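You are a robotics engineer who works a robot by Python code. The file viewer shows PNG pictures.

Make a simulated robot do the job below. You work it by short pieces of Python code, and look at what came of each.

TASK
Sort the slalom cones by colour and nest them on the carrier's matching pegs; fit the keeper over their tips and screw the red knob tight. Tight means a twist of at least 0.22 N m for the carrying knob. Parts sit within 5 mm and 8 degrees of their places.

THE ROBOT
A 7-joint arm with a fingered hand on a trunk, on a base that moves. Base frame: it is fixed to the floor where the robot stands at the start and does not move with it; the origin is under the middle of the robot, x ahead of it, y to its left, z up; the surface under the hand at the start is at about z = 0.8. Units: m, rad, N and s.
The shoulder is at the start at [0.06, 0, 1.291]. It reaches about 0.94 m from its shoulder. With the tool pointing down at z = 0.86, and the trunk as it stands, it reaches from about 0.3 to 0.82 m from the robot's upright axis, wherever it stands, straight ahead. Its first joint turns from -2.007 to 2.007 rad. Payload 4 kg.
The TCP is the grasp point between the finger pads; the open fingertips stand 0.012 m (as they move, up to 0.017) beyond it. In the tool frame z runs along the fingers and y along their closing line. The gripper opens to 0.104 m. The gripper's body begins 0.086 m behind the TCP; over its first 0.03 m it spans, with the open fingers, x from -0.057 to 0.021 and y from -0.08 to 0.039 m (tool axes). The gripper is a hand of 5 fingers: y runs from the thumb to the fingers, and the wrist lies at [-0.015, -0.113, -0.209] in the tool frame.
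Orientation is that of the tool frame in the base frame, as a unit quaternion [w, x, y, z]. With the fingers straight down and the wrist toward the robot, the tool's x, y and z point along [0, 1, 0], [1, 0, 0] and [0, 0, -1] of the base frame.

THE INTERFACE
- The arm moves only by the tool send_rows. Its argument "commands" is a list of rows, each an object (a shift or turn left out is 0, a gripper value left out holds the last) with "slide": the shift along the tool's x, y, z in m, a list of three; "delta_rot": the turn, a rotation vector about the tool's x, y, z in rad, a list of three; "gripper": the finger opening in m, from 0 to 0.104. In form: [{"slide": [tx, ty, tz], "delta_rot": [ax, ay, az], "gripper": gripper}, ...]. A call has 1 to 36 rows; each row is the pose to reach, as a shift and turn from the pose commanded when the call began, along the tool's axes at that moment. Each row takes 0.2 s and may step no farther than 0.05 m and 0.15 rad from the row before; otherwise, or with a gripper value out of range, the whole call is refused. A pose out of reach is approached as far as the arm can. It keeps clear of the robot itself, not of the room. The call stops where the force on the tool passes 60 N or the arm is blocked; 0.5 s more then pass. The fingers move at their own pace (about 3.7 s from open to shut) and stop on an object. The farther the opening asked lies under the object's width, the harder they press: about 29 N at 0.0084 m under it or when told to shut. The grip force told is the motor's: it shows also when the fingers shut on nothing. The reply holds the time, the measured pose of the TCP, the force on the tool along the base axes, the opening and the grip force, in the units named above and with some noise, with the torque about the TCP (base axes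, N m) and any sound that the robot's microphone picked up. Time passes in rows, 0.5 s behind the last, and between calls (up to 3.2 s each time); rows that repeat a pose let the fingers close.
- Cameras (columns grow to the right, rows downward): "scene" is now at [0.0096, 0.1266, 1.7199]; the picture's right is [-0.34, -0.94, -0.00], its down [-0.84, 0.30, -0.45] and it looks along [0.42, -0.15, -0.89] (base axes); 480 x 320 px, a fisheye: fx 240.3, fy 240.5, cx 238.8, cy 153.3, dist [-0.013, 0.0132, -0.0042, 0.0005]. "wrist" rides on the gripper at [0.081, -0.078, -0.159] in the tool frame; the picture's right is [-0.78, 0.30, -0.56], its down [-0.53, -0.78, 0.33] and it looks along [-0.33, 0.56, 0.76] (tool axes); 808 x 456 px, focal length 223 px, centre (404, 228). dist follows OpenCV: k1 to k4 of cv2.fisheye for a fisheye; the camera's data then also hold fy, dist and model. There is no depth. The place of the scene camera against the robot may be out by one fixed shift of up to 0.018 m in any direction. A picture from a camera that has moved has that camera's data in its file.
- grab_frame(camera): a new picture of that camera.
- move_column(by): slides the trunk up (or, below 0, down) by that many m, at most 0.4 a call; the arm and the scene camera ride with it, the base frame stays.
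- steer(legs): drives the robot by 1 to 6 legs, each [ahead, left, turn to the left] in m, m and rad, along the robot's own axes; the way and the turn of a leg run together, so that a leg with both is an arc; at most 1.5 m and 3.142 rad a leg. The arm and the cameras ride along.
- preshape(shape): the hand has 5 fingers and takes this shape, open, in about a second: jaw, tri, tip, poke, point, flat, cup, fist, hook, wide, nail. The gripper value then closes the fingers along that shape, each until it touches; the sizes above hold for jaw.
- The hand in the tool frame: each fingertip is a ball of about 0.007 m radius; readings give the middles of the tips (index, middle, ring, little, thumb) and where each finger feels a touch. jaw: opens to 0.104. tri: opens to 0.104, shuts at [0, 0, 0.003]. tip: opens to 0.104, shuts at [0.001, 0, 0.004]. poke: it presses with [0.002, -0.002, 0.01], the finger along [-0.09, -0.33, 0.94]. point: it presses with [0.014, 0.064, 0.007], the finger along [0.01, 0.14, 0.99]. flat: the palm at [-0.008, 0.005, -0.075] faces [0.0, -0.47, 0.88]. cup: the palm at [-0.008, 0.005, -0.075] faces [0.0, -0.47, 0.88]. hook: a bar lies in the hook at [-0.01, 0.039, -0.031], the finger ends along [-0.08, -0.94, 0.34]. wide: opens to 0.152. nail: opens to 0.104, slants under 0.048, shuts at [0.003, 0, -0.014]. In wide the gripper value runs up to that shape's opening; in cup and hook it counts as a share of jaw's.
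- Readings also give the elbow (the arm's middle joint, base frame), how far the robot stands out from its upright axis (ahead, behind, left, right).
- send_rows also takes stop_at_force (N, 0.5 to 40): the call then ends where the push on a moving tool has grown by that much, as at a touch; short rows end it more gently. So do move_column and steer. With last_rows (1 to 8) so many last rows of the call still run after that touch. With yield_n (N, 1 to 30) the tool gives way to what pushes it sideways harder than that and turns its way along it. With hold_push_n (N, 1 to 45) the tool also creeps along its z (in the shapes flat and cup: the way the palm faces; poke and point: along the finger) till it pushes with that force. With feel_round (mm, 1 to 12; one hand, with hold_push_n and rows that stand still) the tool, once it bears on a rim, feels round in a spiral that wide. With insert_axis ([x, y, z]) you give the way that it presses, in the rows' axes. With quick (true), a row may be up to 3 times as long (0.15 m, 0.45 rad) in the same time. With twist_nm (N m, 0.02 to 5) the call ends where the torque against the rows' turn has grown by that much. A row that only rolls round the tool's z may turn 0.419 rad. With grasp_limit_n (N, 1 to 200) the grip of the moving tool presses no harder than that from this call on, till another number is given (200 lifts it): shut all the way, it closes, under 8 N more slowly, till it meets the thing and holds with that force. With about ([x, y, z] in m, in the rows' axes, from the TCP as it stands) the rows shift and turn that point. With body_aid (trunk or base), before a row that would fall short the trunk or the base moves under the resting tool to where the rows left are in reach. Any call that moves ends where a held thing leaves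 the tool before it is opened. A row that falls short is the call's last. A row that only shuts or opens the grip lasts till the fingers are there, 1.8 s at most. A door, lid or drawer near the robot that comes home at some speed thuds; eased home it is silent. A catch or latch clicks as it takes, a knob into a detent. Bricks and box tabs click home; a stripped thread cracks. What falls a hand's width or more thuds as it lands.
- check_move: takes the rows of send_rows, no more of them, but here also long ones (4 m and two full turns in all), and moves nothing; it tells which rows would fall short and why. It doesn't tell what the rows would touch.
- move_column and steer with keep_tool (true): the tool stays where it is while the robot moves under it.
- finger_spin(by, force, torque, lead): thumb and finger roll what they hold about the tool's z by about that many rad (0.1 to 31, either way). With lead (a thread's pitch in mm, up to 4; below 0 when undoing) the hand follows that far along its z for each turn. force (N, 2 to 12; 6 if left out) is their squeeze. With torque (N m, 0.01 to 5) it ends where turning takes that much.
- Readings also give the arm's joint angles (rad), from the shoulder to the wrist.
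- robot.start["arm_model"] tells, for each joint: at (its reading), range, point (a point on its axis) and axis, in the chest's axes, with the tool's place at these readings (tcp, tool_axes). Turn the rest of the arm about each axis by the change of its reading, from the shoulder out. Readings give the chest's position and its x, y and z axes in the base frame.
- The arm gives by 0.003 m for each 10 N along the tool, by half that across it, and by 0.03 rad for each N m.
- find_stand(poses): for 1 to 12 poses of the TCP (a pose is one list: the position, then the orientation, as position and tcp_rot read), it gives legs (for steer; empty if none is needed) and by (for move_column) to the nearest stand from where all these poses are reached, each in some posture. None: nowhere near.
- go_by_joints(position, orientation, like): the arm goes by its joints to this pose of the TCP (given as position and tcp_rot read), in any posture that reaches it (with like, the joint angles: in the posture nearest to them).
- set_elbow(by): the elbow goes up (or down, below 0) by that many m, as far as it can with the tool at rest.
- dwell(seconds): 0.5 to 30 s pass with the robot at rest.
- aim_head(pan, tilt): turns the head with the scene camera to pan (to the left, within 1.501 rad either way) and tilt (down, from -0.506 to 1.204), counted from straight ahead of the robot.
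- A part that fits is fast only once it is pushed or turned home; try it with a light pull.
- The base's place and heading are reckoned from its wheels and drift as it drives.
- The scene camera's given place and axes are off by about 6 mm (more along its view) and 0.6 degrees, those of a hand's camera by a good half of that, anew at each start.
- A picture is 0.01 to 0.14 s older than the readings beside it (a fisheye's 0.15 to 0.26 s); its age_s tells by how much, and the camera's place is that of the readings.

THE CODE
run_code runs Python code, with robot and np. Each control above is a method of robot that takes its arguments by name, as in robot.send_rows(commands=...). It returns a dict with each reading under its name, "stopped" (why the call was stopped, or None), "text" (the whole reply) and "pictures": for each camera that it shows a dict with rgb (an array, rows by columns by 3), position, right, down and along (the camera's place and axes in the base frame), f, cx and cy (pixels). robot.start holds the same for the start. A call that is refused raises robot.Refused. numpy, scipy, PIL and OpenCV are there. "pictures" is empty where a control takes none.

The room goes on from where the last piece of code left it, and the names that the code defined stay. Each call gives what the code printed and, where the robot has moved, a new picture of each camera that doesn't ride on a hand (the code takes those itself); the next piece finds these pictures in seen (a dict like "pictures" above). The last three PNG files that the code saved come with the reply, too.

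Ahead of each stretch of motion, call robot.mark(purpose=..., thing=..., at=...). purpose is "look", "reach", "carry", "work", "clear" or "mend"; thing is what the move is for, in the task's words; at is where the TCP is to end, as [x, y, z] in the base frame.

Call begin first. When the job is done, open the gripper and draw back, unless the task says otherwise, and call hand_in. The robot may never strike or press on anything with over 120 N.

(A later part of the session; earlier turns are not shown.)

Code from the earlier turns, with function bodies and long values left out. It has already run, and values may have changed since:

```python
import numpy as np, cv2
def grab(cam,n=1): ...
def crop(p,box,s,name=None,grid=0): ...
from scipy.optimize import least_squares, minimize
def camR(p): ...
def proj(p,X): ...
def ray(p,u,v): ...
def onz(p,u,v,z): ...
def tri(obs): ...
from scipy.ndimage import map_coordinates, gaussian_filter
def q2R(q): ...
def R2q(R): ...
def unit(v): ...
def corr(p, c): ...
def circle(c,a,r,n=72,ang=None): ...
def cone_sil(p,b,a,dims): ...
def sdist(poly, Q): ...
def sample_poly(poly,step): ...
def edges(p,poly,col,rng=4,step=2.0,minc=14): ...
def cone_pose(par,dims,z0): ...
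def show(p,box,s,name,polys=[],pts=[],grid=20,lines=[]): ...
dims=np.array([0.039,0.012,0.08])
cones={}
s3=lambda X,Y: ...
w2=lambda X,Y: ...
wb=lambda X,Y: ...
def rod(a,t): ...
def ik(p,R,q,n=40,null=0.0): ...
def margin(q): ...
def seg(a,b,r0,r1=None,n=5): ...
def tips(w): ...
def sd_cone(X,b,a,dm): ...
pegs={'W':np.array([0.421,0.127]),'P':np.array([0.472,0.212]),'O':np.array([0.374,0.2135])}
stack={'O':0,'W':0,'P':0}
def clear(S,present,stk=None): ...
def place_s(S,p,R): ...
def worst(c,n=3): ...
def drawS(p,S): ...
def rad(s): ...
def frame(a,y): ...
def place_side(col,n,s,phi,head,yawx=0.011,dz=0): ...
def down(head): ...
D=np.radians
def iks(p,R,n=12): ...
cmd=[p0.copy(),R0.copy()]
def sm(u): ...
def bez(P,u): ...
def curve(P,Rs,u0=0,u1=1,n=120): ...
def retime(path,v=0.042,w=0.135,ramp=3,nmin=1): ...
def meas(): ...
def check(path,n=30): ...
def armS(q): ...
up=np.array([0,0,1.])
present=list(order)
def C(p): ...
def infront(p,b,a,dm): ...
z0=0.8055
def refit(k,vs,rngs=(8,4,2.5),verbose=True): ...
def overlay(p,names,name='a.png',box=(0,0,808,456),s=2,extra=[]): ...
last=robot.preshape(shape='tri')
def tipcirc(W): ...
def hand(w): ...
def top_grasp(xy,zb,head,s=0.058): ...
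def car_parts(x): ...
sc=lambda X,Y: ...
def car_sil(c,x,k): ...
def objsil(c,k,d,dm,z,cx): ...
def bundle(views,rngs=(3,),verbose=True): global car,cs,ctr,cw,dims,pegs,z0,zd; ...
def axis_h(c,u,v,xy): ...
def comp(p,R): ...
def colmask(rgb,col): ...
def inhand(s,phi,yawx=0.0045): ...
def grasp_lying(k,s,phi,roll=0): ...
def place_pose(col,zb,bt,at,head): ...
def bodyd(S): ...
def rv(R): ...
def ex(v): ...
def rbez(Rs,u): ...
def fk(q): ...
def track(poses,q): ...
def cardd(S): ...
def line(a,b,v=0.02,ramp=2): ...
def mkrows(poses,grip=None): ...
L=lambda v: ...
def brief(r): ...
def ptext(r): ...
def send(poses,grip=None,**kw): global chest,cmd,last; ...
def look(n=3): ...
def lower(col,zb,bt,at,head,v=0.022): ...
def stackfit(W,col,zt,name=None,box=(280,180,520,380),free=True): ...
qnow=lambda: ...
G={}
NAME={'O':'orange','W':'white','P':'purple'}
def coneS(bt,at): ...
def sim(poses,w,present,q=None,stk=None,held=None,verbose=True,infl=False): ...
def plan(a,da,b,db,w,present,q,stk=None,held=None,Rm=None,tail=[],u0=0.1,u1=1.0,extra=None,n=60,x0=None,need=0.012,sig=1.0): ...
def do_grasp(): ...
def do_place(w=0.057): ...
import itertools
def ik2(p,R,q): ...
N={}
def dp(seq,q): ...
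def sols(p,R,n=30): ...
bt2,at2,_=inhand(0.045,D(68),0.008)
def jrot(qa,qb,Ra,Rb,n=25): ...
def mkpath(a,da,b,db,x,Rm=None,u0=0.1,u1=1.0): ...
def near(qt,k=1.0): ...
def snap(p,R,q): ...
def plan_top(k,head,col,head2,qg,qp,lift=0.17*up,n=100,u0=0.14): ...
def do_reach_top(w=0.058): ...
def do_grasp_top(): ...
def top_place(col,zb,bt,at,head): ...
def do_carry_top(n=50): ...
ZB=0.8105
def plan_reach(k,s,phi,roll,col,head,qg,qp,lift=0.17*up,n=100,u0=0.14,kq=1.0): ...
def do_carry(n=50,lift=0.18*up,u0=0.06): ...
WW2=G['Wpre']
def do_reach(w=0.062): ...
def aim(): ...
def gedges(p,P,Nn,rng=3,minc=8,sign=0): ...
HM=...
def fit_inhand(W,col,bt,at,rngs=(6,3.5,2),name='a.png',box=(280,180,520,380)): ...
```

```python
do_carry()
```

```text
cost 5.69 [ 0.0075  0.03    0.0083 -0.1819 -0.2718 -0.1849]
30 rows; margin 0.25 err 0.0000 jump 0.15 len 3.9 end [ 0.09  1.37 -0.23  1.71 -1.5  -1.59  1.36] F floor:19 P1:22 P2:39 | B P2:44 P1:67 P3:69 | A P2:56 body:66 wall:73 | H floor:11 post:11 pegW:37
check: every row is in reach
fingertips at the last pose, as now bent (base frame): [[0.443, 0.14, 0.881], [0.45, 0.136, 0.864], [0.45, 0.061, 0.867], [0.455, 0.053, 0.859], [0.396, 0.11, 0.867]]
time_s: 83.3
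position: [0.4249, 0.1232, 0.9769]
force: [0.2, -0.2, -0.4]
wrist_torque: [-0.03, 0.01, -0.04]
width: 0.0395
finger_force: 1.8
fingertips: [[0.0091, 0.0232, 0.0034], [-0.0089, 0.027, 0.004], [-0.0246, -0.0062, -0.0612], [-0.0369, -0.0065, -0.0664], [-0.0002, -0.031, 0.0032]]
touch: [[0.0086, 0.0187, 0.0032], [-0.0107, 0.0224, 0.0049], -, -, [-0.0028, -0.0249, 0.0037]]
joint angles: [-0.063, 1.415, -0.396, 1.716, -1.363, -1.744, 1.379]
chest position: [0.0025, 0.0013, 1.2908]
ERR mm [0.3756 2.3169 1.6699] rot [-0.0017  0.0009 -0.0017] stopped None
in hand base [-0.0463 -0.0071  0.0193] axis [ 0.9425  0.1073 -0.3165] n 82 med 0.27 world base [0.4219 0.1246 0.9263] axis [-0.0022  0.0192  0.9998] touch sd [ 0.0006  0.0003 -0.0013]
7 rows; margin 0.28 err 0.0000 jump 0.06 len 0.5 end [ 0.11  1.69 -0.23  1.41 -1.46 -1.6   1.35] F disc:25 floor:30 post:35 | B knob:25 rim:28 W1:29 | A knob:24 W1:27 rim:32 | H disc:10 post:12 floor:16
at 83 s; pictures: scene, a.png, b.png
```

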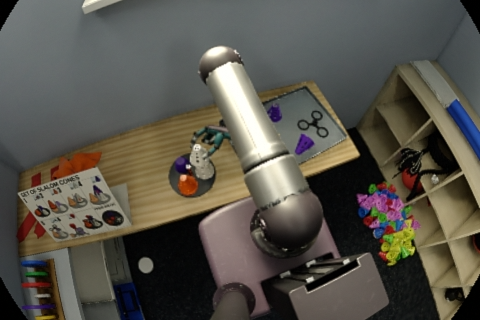

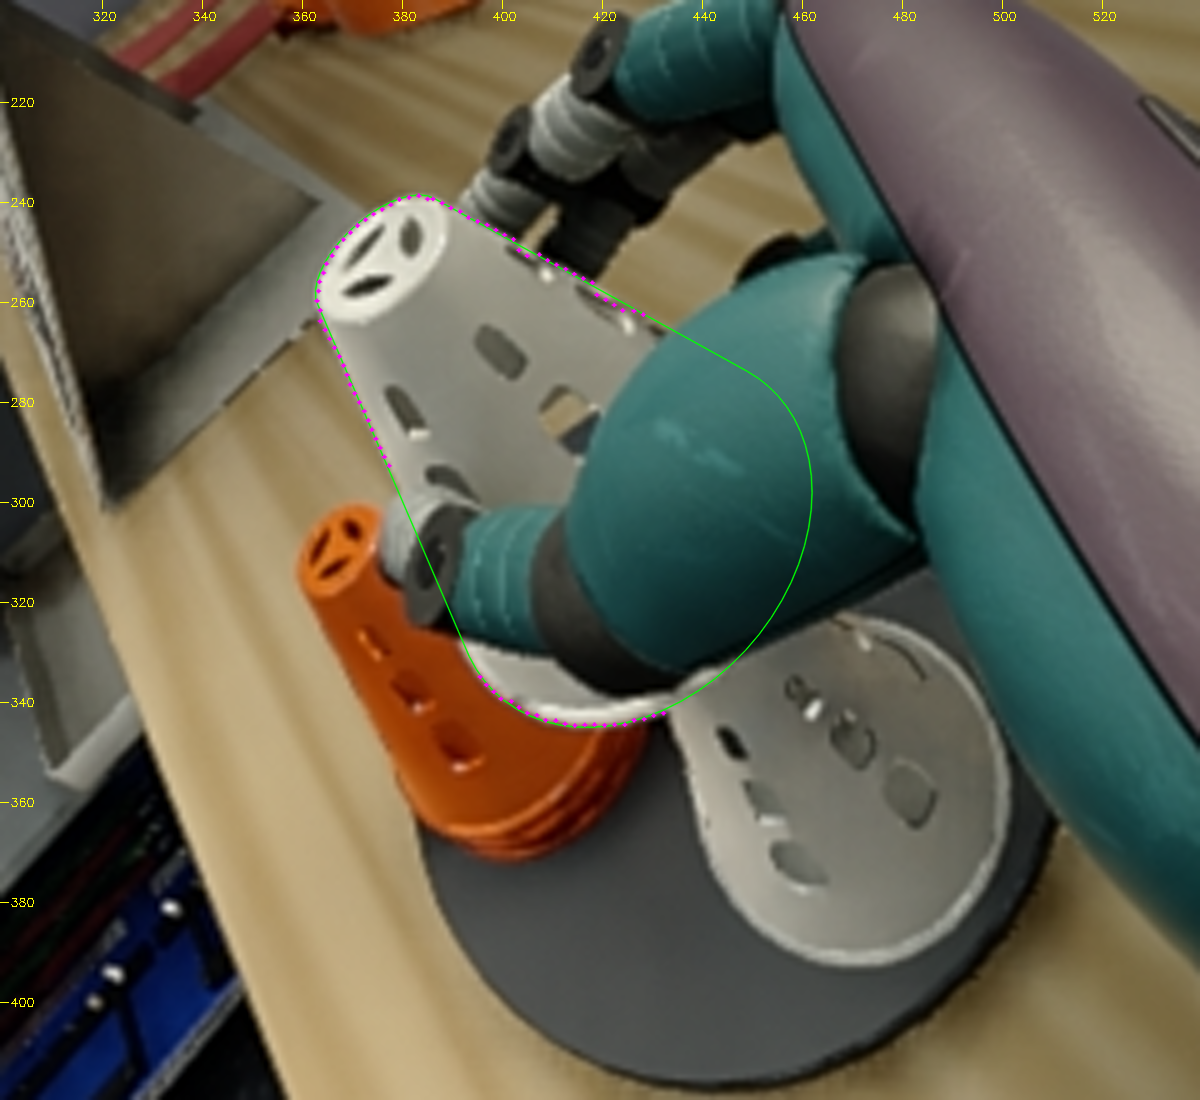

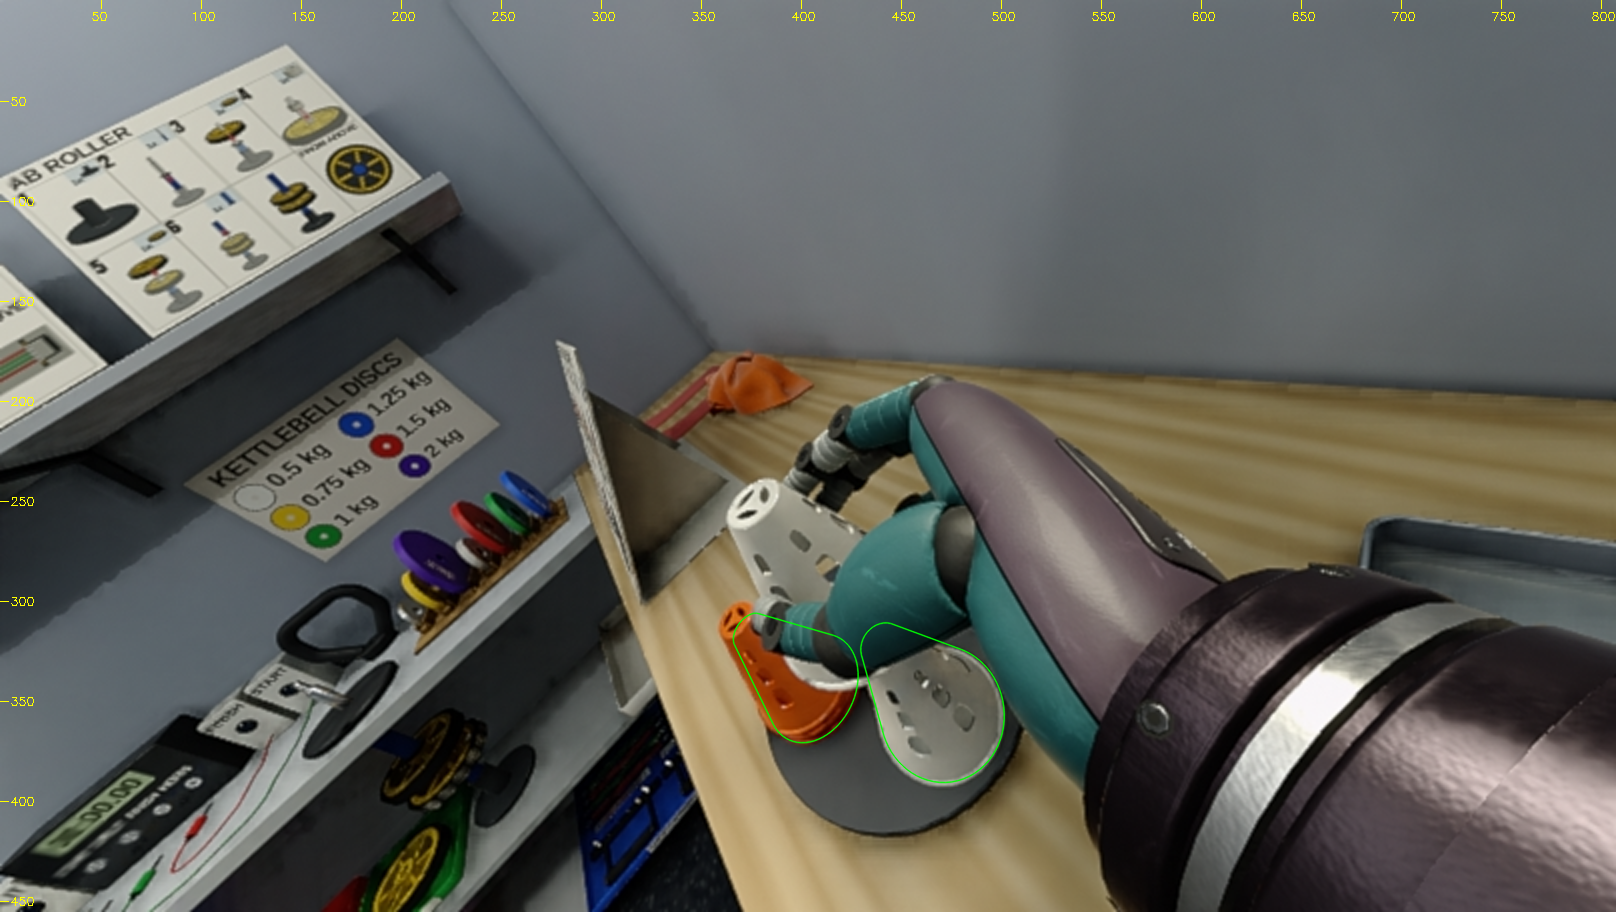

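```python
def do_grasp():
    pa=G['pa']; wc=2*rad(G['s'])-0.011
    send(pa+[pa[-1]]*2,[G['w']]*len(pa)+[wc]*2,grasp_limit_n=4)
    b0,a0,_=inhand(G['s'],D(G['phi']),0.007); W=look(); G['Wg']=W
    G['bt'],G['at']=fit_inhand(W,G['col'],b0,a0); print('planned',b0,a0)
do_place()
res=[]
for op in itertools.permutations(('P1','P2','P3')):
    seq=[]
    for k in ('W1',)+op: seq+=[k,k[0]+('top' if k in('W3','P2') else 'side')]
    res.append(dp(seq,qnow())+(op,))
res.sort(key=lambda r:r[0])
for r in res: print(round(r[0],1),r[2])
for k,h,q in res[0][1]: print(k,h,np.round(q,2))
plan_reach('W1',0.045,68,0,'W',100,res[0][1][0][2],res[0][1][1][2])
print(np.round(G['Q1'][::3],2)); print(np.round(G['Q2'][::3],2))
```

```text
time_s: 85.5
position: [0.4238, 0.1219, 0.8698]
force: [-0.3, -0.1, 0.1]
wrist_torque: [0.0, -0.01, 0.01]
width: 0.0396
finger_force: 0.8
fingertips: [[0.0089, 0.0248, 0.0057], [-0.0089, 0.027, 0.004], [-0.0251, -0.0074, -0.0589], [-0.0365, -0.0079, -0.0643], [0.0003, -0.0326, 0.0033]]
touch: [[0.0067, 0.018, 0.0041], [-0.0105, 0.0214, 0.006], -, -, [-0.0026, -0.0257, 0.0024]]
joint angles: [-0.007, 1.714, -0.344, 1.417, -1.312, -1.709, 1.37]
chest position: [0.0025, 0.0012, 1.2912]
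ERR mm [-0.5314  3.3608  0.0238] rot [-0.0025 -0.0008 -0.0034] stopped None
time_s: 86.7
position: [0.4238, 0.1219, 0.8698]
force: [0.3, -0.1, -0.2]
mean force: [0.1, -0.2, -0.01]
wrist_torque: [-0.01, -0.02, 0.0]
width: 0.0569
finger_force: 0.0
fingertips: [[0.0084, 0.0358, 0.004], [-0.0081, 0.0362, 0.0048], [-0.0254, -0.007, -0.0561], [-0.0377, -0.008, -0.0615], [0.0005, -0.0368, 0.0025]]
joint angles: [-0.007, 1.714, -0.344, 1.419, -1.312, -1.709, 1.37]
chest position: [0.0025, 0.0012, 1.2912]
ERR mm [-0.5314  3.3608  0.0238] rot [-0.0025 -0.0008 -0.0034] stopped None
stack W [ 0.8116  0.8162 -0.0006 -0.0009] n 85 med 0.30
16.4 ('P3', 'P2', 'P1')
16.4 ('P3', 'P1', 'P2')
16.8 ('P2', 'P1', 'P3')
16.8 ('P2', 'P3', 'P1')
17.0 ('P1', 'P2', 'P3')
17.4 ('P1', 'P3', 'P2')
W1 None [-0.33  1.47 -0.38  1.52 -0.24  0.86  1.65]
Wside 90 [ 0.06  1.69 -0.2   1.75 -0.92 -1.69  1.11]
P3 None [ 0.15  1.75 -0.75  1.87 -0.35 -1.48 -0.24]
Pside 135 [-0.12  1.71 -0.26  1.09 -1.49 -1.58  1.57]
P2 30 [ 0.42  1.42 -0.4   1.15 -1.61 -0.89  0.96]
Ptop 90 [-0.08  1.22  0.16  1.62 -1.95 -0.54  0.59]
P1 None [-0.    1.64  0.03  0.87 -1.23  1.18  1.81]
Pside 135 [ 0.27  1.73  0.33  1.09 -2.16 -1.2   1.67]
cost 6.62 [ 0.0441 -0.0126 -0.0936 -0.1436 -0.0305 -0.2774]
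24 rows; margin 0.30 err 0.0000 jump 0.18 len 4.0 end [-0.26  1.31 -0.31  1.54 -0.36  1.    1.65] F pegW:9 post:35 disc:37 | B knob:36 W1:39 rim:39 | A knob:35 W1:37 rim:44
5 rows; margin 1.02 err 0.0000 jump 0.04 len 0.2 end [-0.27  1.46 -0.31  1.49 -0.33  0.92  1.7 ] F floor:8 rim:15 knob:36 | B knob:42 rim:54 floor:63 | A pole:79 knob:82 rim:91
cost 4.66 [-0.01    0.0181 -0.0875 -0.0622 -0.2727 -0.1149]
22 rows; margin 0.27 err 0.0000 jump 0.17 len 3.8 end [ 0.06  1.34 -0.26  1.97 -1.17 -1.64  1.18] F floor:20 rim:27 knob:46 | B knob:52 rim:66 floor:75 | A pole:54 knob:94 body:94 | H floor:12 rim:15 post:18
7 rows; margin 0.38 err 0.0000 jump 0.05 len 0.5 end [ 0.19  1.62 -0.13  1.69 -1.22 -1.53  1.1 ] F disc:39 post:43 floor:44 | B rim:47 floor:56 disc:65 | A rim:48 knob:71 floor:72
check: every row is in reach
fingertips at the last pose, as now bent (base frame): [[0.454, 0.134, 0.892], [0.458, 0.128, 0.877], [0.425, 0.06, 0.878], [0.427, 0.05, 0.869], [0.385, 0.118, 0.875]]
[[ 0.01  1.68 -0.34  1.44 -1.34 -1.71  1.37]
 [ 0.03  1.41 -0.37  1.72 -1.39 -1.61  1.35]
 [-0.04  1.18 -0.45  2.   -1.24 -1.31  1.33]
 [-0.2   1.03 -0.52  2.18 -1.01 -0.97  1.36]
 [-0.4   0.95 -0.57  2.23 -0.78 -0.56  1.47]
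 [-0.49  0.94 -0.53  2.15 -0.67 -0.07  1.64]
 [-0.39  1.   -0.39  1.96 -0.55  0.44  1.68]
 [-0.29  1.2  -0.33  1.67 -0.4   0.87  1.65]
 [-0.26  1.33 -0.31  1.53 -0.35  0.99  1.65]
 [-0.27  1.44 -0.31  1.49 -0.33  0.92  1.69]]
[[-0.27  1.43 -0.31  1.51 -0.33  0.92  1.69]
 [-0.36  1.11 -0.35  1.84 -0.39  0.69  1.66]
 [-0.48  0.88 -0.42  2.13 -0.51  0.28  1.65]
 [-0.58  0.81 -0.54  2.31 -0.6  -0.2   1.59]
 [-0.49  0.83 -0.56  2.38 -0.7  -0.69  1.43]
 [-0.28  0.95 -0.49  2.33 -0.88 -1.14  1.31]
 [-0.08  1.16 -0.38  2.15 -1.06 -1.5   1.22]
 [ 0.06  1.34 -0.26  1.97 -1.17 -1.64  1.18]
 [ 0.12  1.46 -0.19  1.86 -1.19 -1.59  1.14]
 [ 0.18  1.6  -0.14  1.71 -1.21 -1.54  1.11]]
at 87 s; pictures: scene, a.png
```

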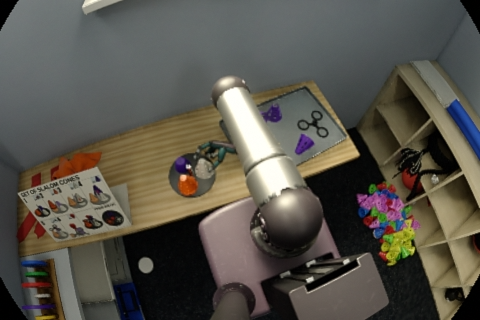

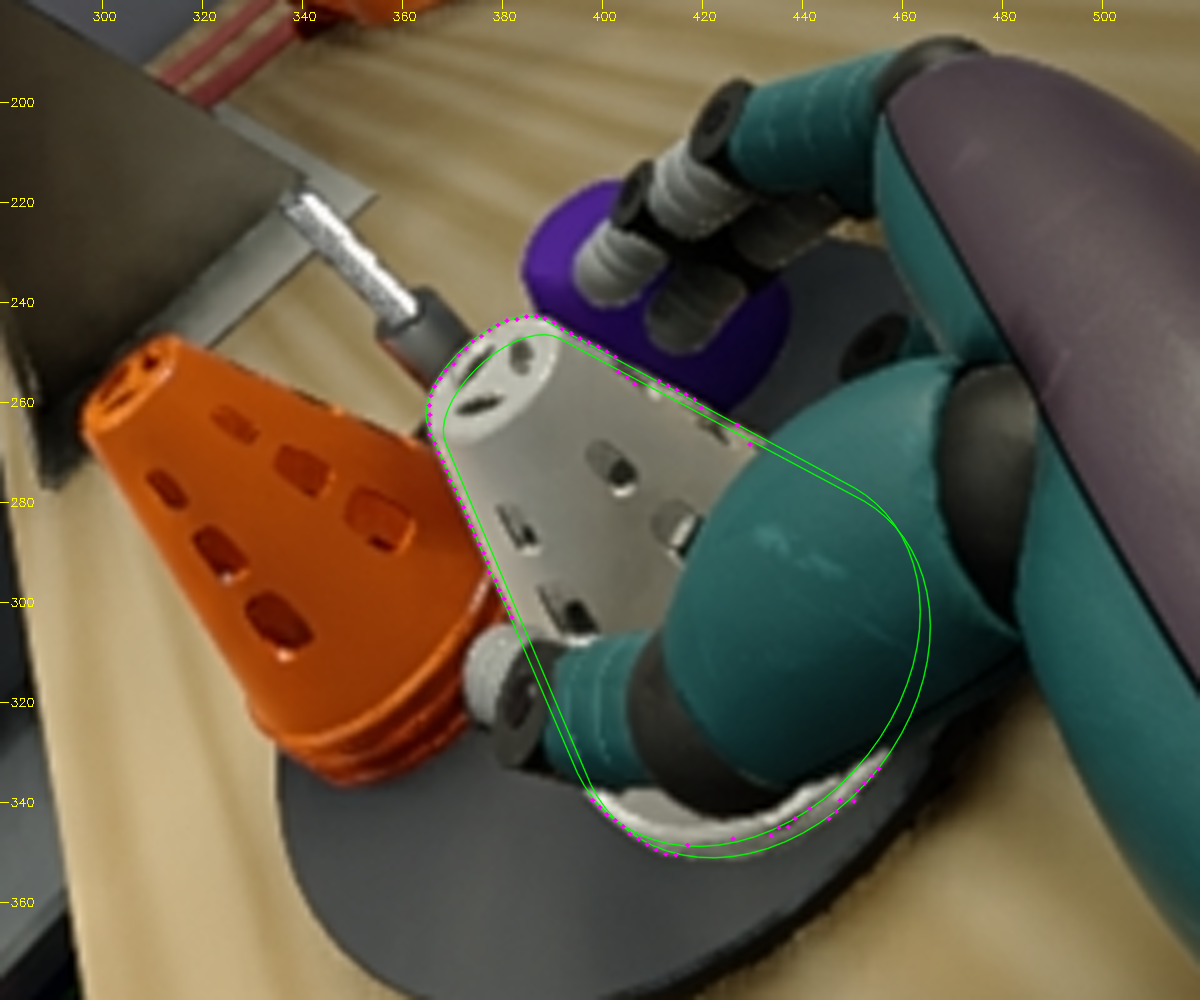

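```python
WR2=G['Wr']
do_reach(0.062)
```

```text
time_s: 92.5
position: [0.3898, -0.1033, 0.889]
force: [0.2, 0.2, -0.5]
wrist_torque: [0.02, 0.01, -0.01]
width: 0.06
finger_force: 0.1
fingertips: [[0.0087, 0.0377, 0.0035], [-0.0077, 0.0379, 0.0041], [-0.0254, -0.007, -0.0561], [-0.0377, -0.008, -0.0615], [0.0003, -0.0375, 0.0029]]
joint angles: [-0.195, 1.288, -0.223, 1.541, -0.464, 1.025, 1.724]
chest position: [0.0026, 0.0015, 1.291]
ERR mm [-2.4036  0.4585  0.0124] rot [ 0.002   0.0001 -0.0006] stopped None
5 rows; margin 0.99 err 0.0000 jump 0.05 len 0.2 end [-0.2   1.45 -0.23  1.48 -0.44  0.95  1.77] F W1:7 floor:8 rim:16 | B knob:41 W1:48 rim:54 | A pole:82 knob:82 rim:91
check: every row is in reach
fingertips at the last pose, as now bent (base frame): [[0.378, -0.14, 0.818], [0.365, -0.141, 0.829], [0.389, -0.097, 0.887], [0.384, -0.097, 0.9], [0.369, -0.065, 0.827]]
at 93 s; pictures: scene, a.png, b.png
```

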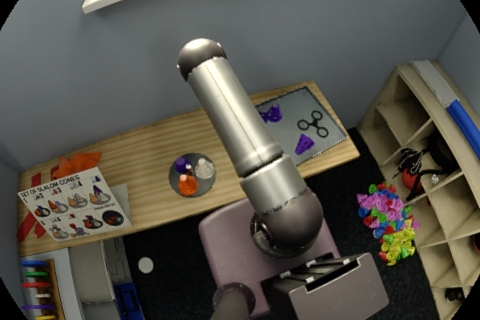

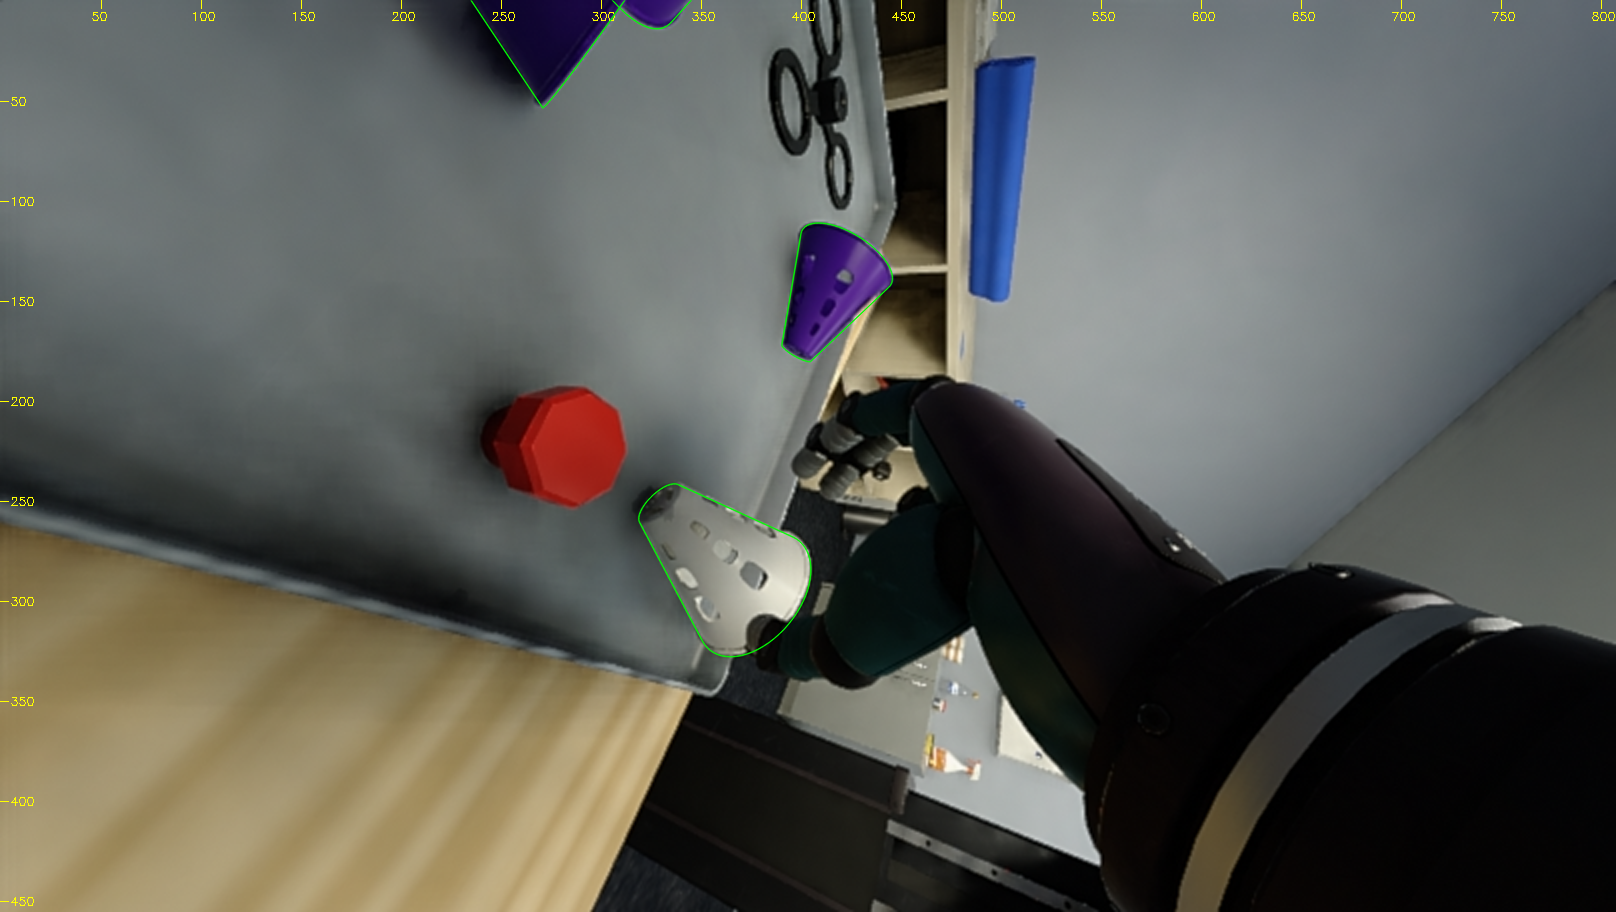

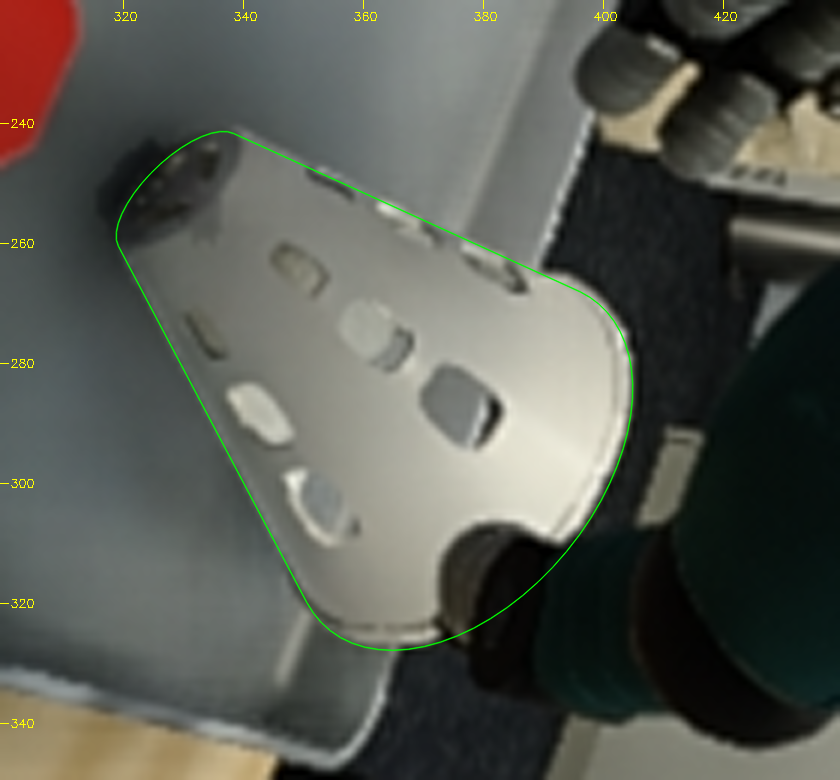

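```python
WW1=G['Wpre']; do_grasp(); WW1g=G['Wg']
def held_ok(lo=0.037,hi=0.048): return last['stopped'] is None and lo<last['width']<hi and sum(t is not None for t in last.get('touch',[]))>=3 and last['finger_force']>2
if held_ok(): do_carry()
```

```text
time_s: 95.6
position: [0.3725, -0.1016, 0.8287]
force: [0.8, -0.5, 0.3]
mean force: [0.0, -0.01, 0.11]
wrist_torque: [0.0, 0.02, 0.01]
width: 0.042
finger_force: 3.7
fingertips: [[0.0093, 0.0253, 0.0038], [-0.0084, 0.0289, 0.0039], [-0.0243, -0.0069, -0.0608], [-0.0358, -0.0074, -0.0672], [-0.0005, -0.0284, 0.0031]]
touch: [[0.008, 0.0201, 0.0033], [-0.0094, 0.0223, 0.0041], -, -, [-0.0027, -0.0221, 0.0028]]
joint angles: [-0.19, 1.438, -0.209, 1.482, -0.473, 0.953, 1.787]
chest position: [0.0026, 0.0015, 1.2905]
ERR mm [0.1953 2.5631 0.7789] rot [ 0.004   0.0002 -0.0013] stopped None
in hand base [-0.0437 -0.0036  0.0234] axis [ 0.9142  0.0971 -0.3935] n 76 med 0.27 world base [ 0.3239 -0.1003  0.8391] axis [ 0.9555 -0.0486 -0.2911] touch sd [-0.0013 -0.0024 -0.0011]
planned [-0.0446 -0.0052  0.0219] [ 0.9199  0.1145 -0.3752]
cost 4.91 [ 0.0002  0.0054 -0.0208 -0.295  -0.2424 -0.1118]
22 rows; margin 0.29 err 0.0001 jump 0.19 len 4.0 end [ 0.01  1.36 -0.3   1.96 -1.13 -1.65  1.21] F floor:20 rim:27 knob:44 | B knob:52 rim:65 floor:75 | A pole:50 knob:94 rim:102 | H floor:10 post:13 rim:18
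check: every row is in reach
fingertips at the last pose, as now bent (base frame): [[0.445, 0.132, 0.888], [0.45, 0.126, 0.873], [0.425, 0.054, 0.88], [0.428, 0.045, 0.872], [0.393, 0.118, 0.875]]
time_s: 100.5
position: [0.4209, 0.1193, 0.9747]
force: [0.3, -0.5, -1.0]
wrist_torque: [0.01, 0.01, -0.02]
width: 0.0419
finger_force: 3.6
fingertips: [[0.0093, 0.0253, 0.0038], [-0.0084, 0.0289, 0.0039], [-0.0242, -0.006, -0.0611], [-0.037, -0.0066, -0.0664], [-0.0005, -0.0284, 0.0031]]
touch: [[0.0072, 0.02, 0.0038], [-0.0086, 0.0226, 0.0037], -, -, [-0.0017, -0.0241, 0.0029]]
joint angles: [-0.075, 1.393, -0.37, 1.96, -1.066, -1.726, 1.248]
chest position: [0.0024, 0.0012, 1.2912]
ERR mm [-0.2229  0.4668 -0.2902] rot [-0.0025 -0.0024 -0.0007] stopped None
in hand base [-0.0435 -0.0039  0.0222] axis [ 0.9042  0.0929 -0.4169] n 78 med 0.21 world base [0.4213 0.1225 0.9258] axis [-0.0021 -0.0233  0.9997] touch sd [-0.0008 -0.0019  0.0002]
6 rows; margin 0.30 err 0.0000 jump 0.06 len 0.4 end [ 0.06  1.62 -0.23  1.72 -1.1  -1.59  1.16] F disc:39 post:42 floor:44 | B rim:52 floor:57 disc:65 | A rim:55 knob:77 floor:79 | H post:13 disc:21 pegO:21
at 100 s; pictures: scene, a.png, b.png
```

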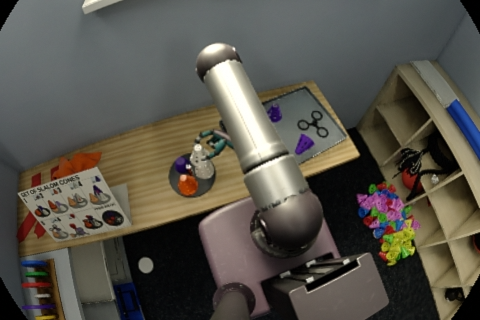

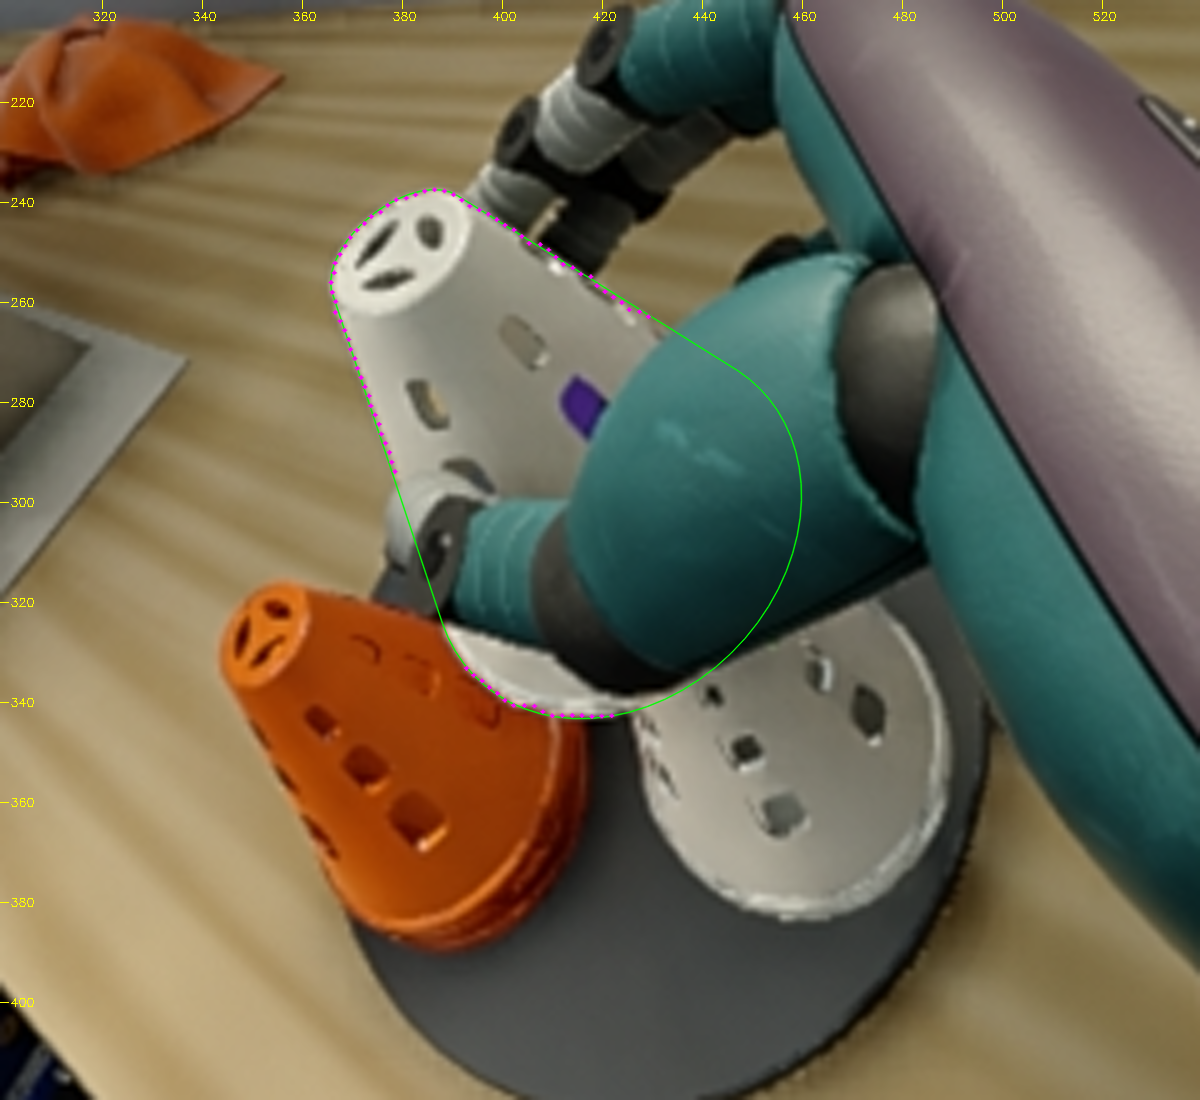

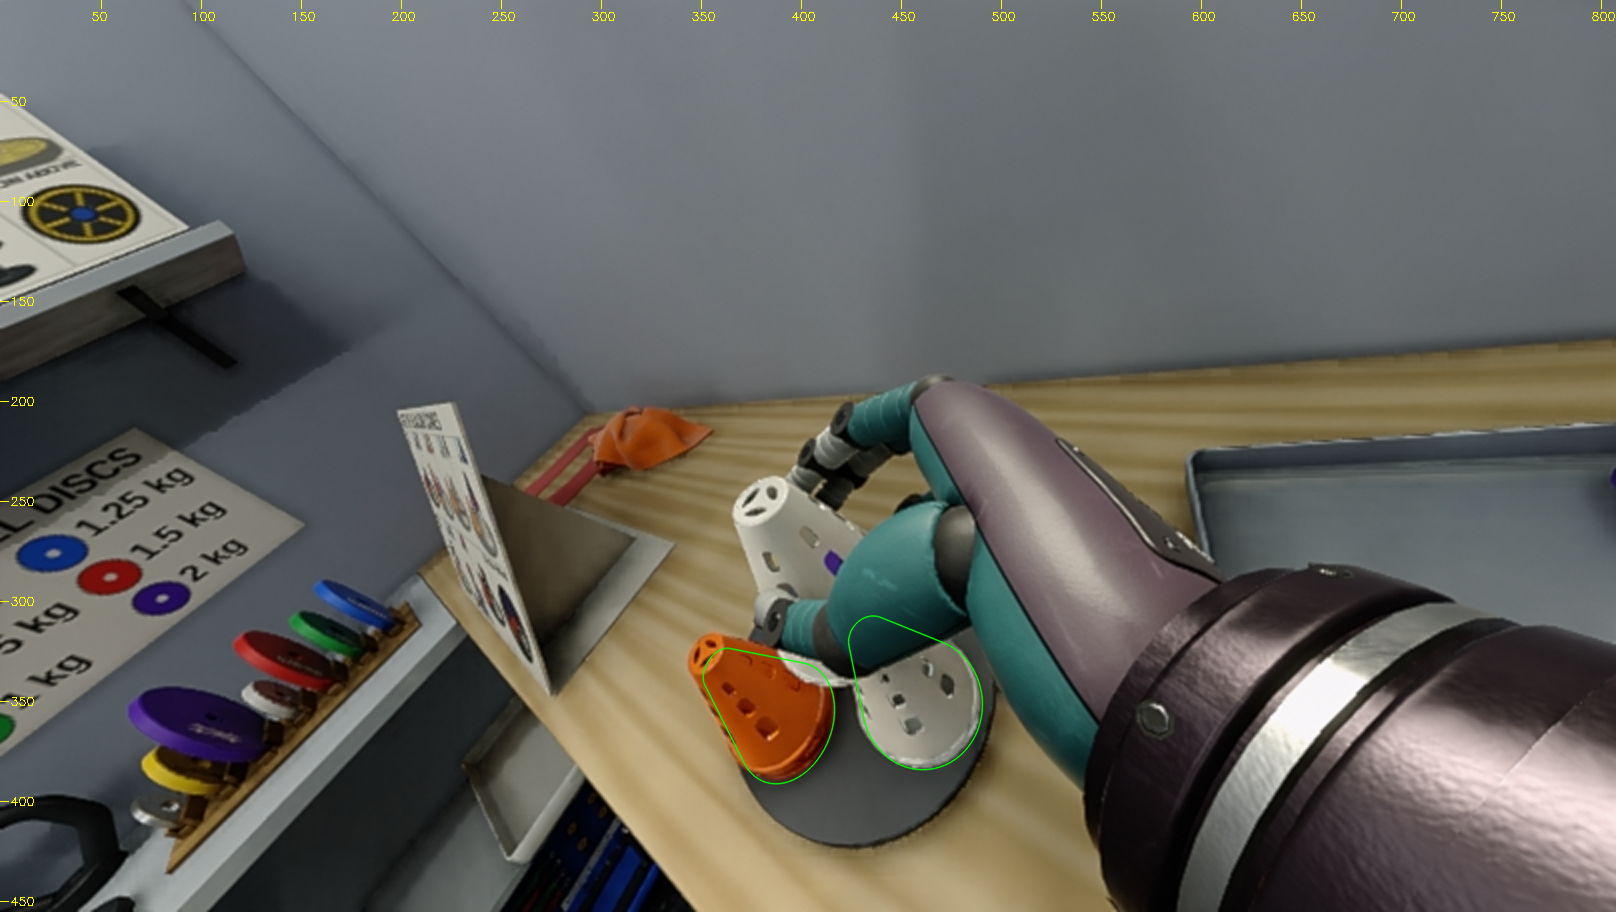

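```python
for W in (WR2,G['Wc']): stackfit(W,'O',0.827)
do_place()
stackfit(G['Wr'],'O',0.827,'b.png',(260,200,500,400))
```

```text
stack O [ 0.8091  0.8259  0.0007 -0.    ] n 104 med 0.44
stack O [ 0.8115  0.8271  0.0016 -0.    ] n 96 med 0.32
time_s: 102.1
position: [0.4208, 0.1231, 0.8779]
force: [-0.4, -0.3, -0.2]
wrist_torque: [0.0, 0.0, -0.02]
width: 0.0419
finger_force: 3.5
fingertips: [[0.0093, 0.0253, 0.0038], [-0.0084, 0.0289, 0.0039], [-0.0242, -0.006, -0.0611], [-0.037, -0.0066, -0.0664], [-0.0005, -0.0284, 0.0031]]
touch: [[0.0085, 0.02, 0.0041], [-0.0082, 0.0229, 0.0042], -, -, [-0.0025, -0.023, 0.0027]]
joint angles: [-0.047, 1.642, -0.309, 1.723, -0.998, -1.672, 1.218]
chest position: [0.0026, 0.0009, 1.2913]
ERR mm [-0.7303  2.4257 -0.6551] rot [0.0046 0.0055 0.001 ] stopped None
time_s: 103.3
position: [0.424, 0.1223, 0.8783]
force: [0.8, 0.7, -0.1]
mean force: [-0.02, -0.24, -0.18]
wrist_torque: [0.01, 0.01, 0.02]
width: 0.0563
finger_force: 0.1
fingertips: [[0.0086, 0.0346, 0.0034], [-0.0079, 0.0359, 0.0041], [-0.0242, -0.0085, -0.0563], [-0.0364, -0.0064, -0.0623], [0.0002, -0.0369, 0.0031]]
joint angles: [-0.047, 1.642, -0.309, 1.721, -0.995, -1.672, 1.211]
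chest position: [0.0026, 0.001, 1.2912]
ERR mm [ 2.4697  1.6257 -0.2551] rot [-0.0011 -0.0028  0.0025] stopped None
stack W [ 0.813   0.8253 -0.0004 -0.0004] n 95 med 0.18
stack O [ 0.81    0.8262  0.0002 -0.0006] n 141 med 0.38
at 103 s; pictures: scene, a.png, b.png
```

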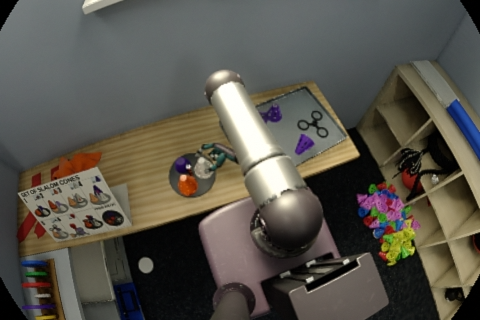

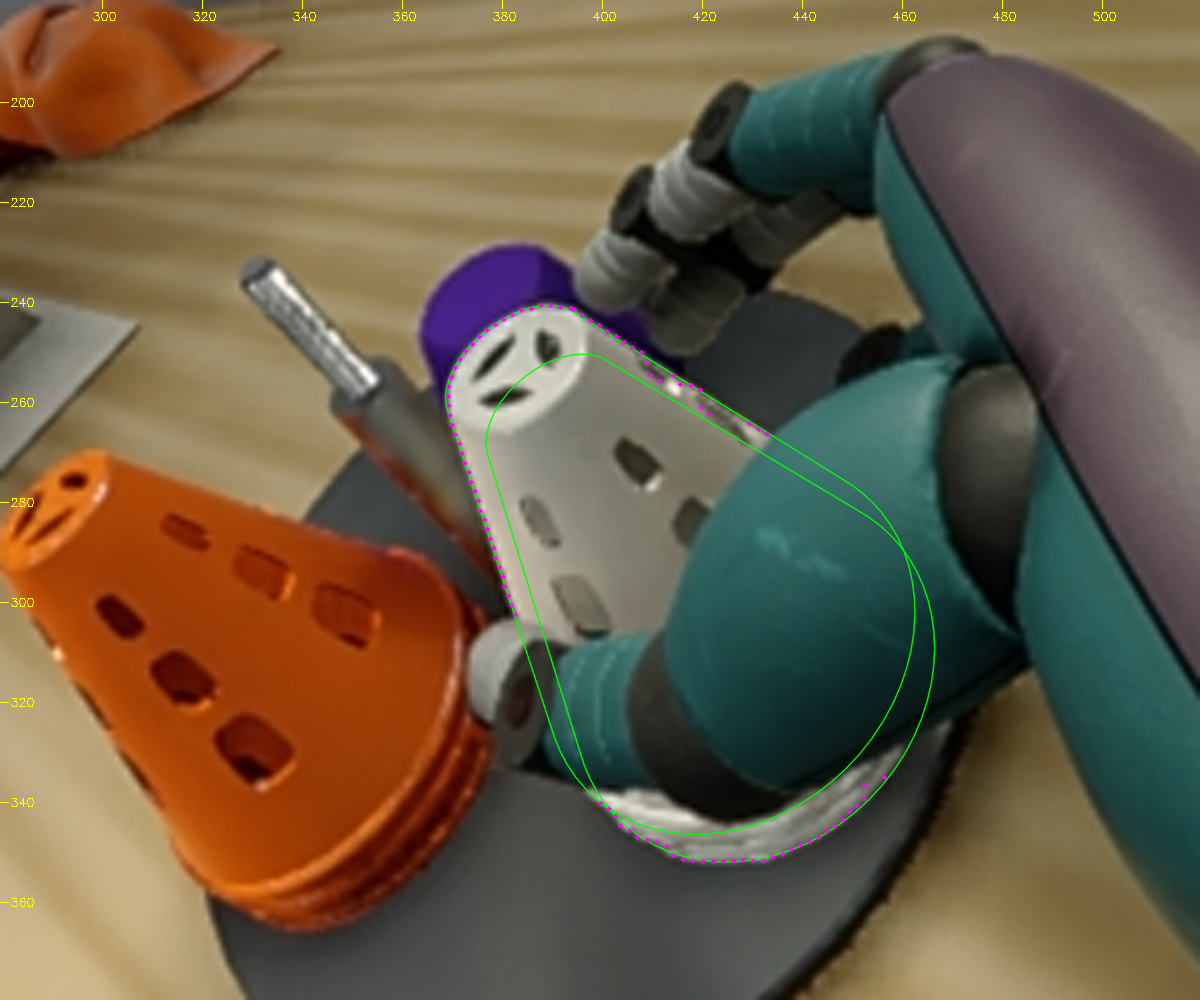

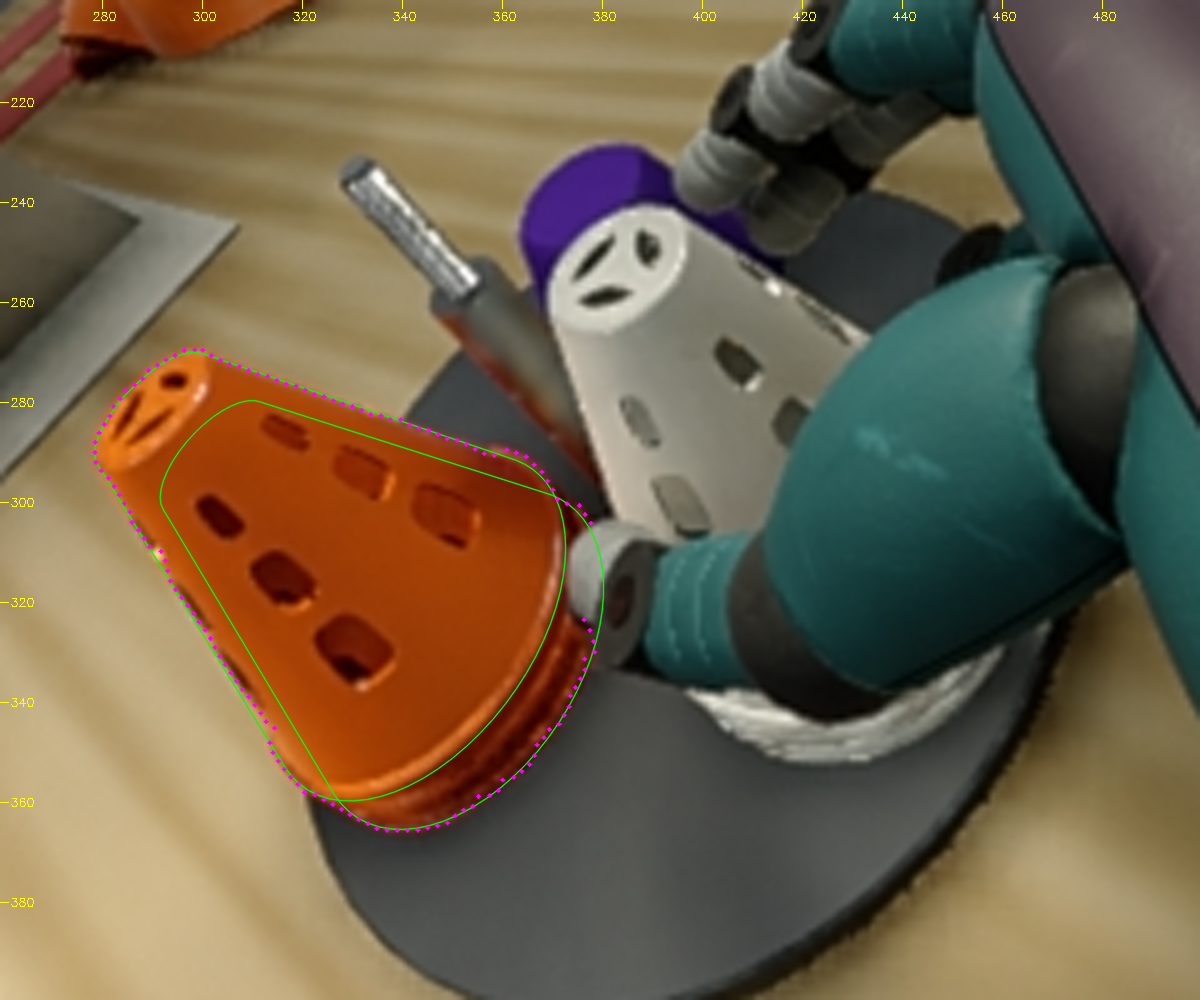

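```python
WR3=G['Wr']; pitch=0.0078
N['Pside']=[(h,q) for h,q in N['Pside'] if h>=150]+[(143,q) for q in sols(*place_pose('P',ZB+0.01,bt2,at2,D(143)),60)]
N['P2']=[(h,q) for h in range(-120,151,15) for q in sols(*top_grasp(cones['P2'],z0,D(h)))]
c,out=dp(['P2','Ptop','P3','Pside','P1','Pside'],qnow())
for k,h,q in out: print(k,h,np.round(q,2))
plan_top('P2',out[0][1],'P',out[1][1],out[0][2],out[1][2])
print(np.round(G['Q1'][::3],2)); print(np.round(G['Q2'][::3],2))
```

```text
P2 -15 [ 0.12  1.4  -0.58  1.45 -0.88 -0.58  1.18]
Ptop 75 [-0.44  1.21 -0.26  1.72 -1.29 -0.77  0.47]
P3 None [ 0.15  1.75 -0.75  1.87 -0.35 -1.48 -0.24]
Pside 143 [-0.17  1.76 -0.34  0.96 -1.51 -1.67  1.64]
P1 None [-0.17  1.67 -0.31  0.87 -0.83  1.04  1.72]
Pside 143 [ 0.01  1.73 -0.04  0.96 -1.84 -1.49  1.66]
cost 3.15 [-0.0019  0.0022 -0.0061 -0.0325 -0.1542 -0.1295]
15 rows; margin 0.34 err 0.0000 jump 0.12 len 1.7 end [-0.    1.31 -0.78  1.55 -1.01 -0.68  1.4 ] F pegW:10 post:43 P2:47 | B pegW:51 rim:63 floor:69 | A rim:67 knob:85 pole:89
cost 5.08 [-0.0318 -0.0992 -0.0228  0.2059  0.1341  0.1328]
17 rows; margin 0.70 err 0.0000 jump 0.16 len 1.9 end [-0.67  0.97 -0.54  1.87 -1.41 -0.92  0.72] F P1:34 rim:59 post:61 | B P1:92 wall:114 rim:121 | A pole:51 body:103 P1:137 | H P1:2 floor:11 post:12
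8 rows; margin 0.79 err 0.0000 jump 0.05 len 0.5 end [-0.59  1.26 -0.43  1.72 -1.19 -0.91  0.52] F post:18 pegW:26 disc:52 | B post:45 pegW:75 pegO:82 | A pole:52 post:77 pegW:86
check: every row is in reach
fingertips at the last pose, as now bent (base frame): [[0.471, 0.244, 0.868], [0.488, 0.241, 0.868], [0.492, 0.194, 0.929], [0.505, 0.192, 0.935], [0.462, 0.172, 0.869]]
[[-0.03  1.61 -0.31  1.76 -1.02 -1.67  1.2 ]
 [ 0.02  1.33 -0.39  1.93 -1.15 -1.63  1.25]
 [ 0.06  1.13 -0.57  1.94 -1.18 -1.43  1.29]
 [ 0.05  1.1  -0.7   1.81 -1.14 -1.15  1.34]
 [ 0.02  1.23 -0.78  1.61 -1.07 -0.81  1.41]
 [-0.    1.32 -0.77  1.54 -0.99 -0.68  1.39]
 [ 0.02  1.42 -0.74  1.48 -0.89 -0.67  1.33]]
[[ 0.03  1.44 -0.73  1.47 -0.88 -0.67  1.32]
 [-0.02  1.19 -0.79  1.62 -1.2  -0.77  1.41]
 [-0.16  1.01 -0.82  1.78 -1.47 -0.97  1.3 ]
 [-0.34  0.9  -0.77  1.9  -1.53 -1.02  1.11]
 [-0.54  0.87 -0.66  1.95 -1.49 -0.98  0.94]
 [-0.67  0.94 -0.55  1.89 -1.42 -0.92  0.76]
 [-0.65  1.02 -0.52  1.85 -1.36 -0.92  0.67]
 [-0.62  1.16 -0.46  1.79 -1.26 -0.92  0.58]
 [-0.59  1.26 -0.43  1.72 -1.19 -0.91  0.52]]
at 103 s; pictures: scene
```

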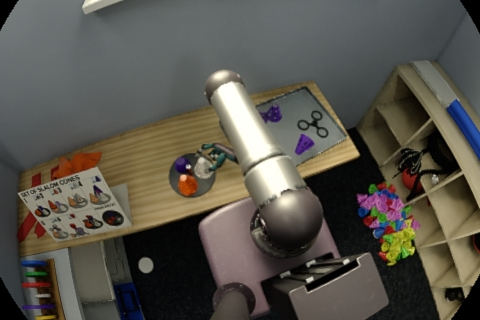

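```python
G['head2']=85; P2old=cones['P2'].copy()
do_reach_top()
```

```text
time_s: 107.7
position: [0.5852, -0.2541, 0.9339]
force: [-0.1, -0.6, 0.3]
wrist_torque: [0.03, -0.02, 0.03]
width: 0.0567
finger_force: 0.1
fingertips: [[0.0092, 0.0363, 0.0039], [-0.0079, 0.0359, 0.0041], [-0.0238, -0.0071, -0.055], [-0.0359, -0.0084, -0.0625], [0.0002, -0.0369, 0.0031]]
joint angles: [-0.096, 1.396, -0.923, 1.562, -0.953, -0.792, 1.503]
chest position: [0.0022, 0.0005, 1.2898]
ERR mm [-1.2144  2.7434 -0.8162] rot [ 0.0028 -0.0004  0.0024] stopped None
[ 0.5863 -0.2571]
P2 [ 0.5861 -0.2567] n 90 med 0.1996196925328526
6 rows; margin 1.11 err 0.0000 jump 0.03 len 0.3 end [-0.04  1.54 -0.86  1.44 -0.82 -0.74  1.43] F P2:7 P1:33 rim:43 | B P2:46 P1:85 rim:110 | A pole:88 body:94 P2:108
check: every row is in reach
fingertips at the last pose, as now bent (base frame): [[0.624, -0.258, 0.862], [0.62, -0.275, 0.862], [0.574, -0.279, 0.921], [0.57, -0.29, 0.928], [0.552, -0.248, 0.863]]
at 108 s; pictures: scene, a.png
```

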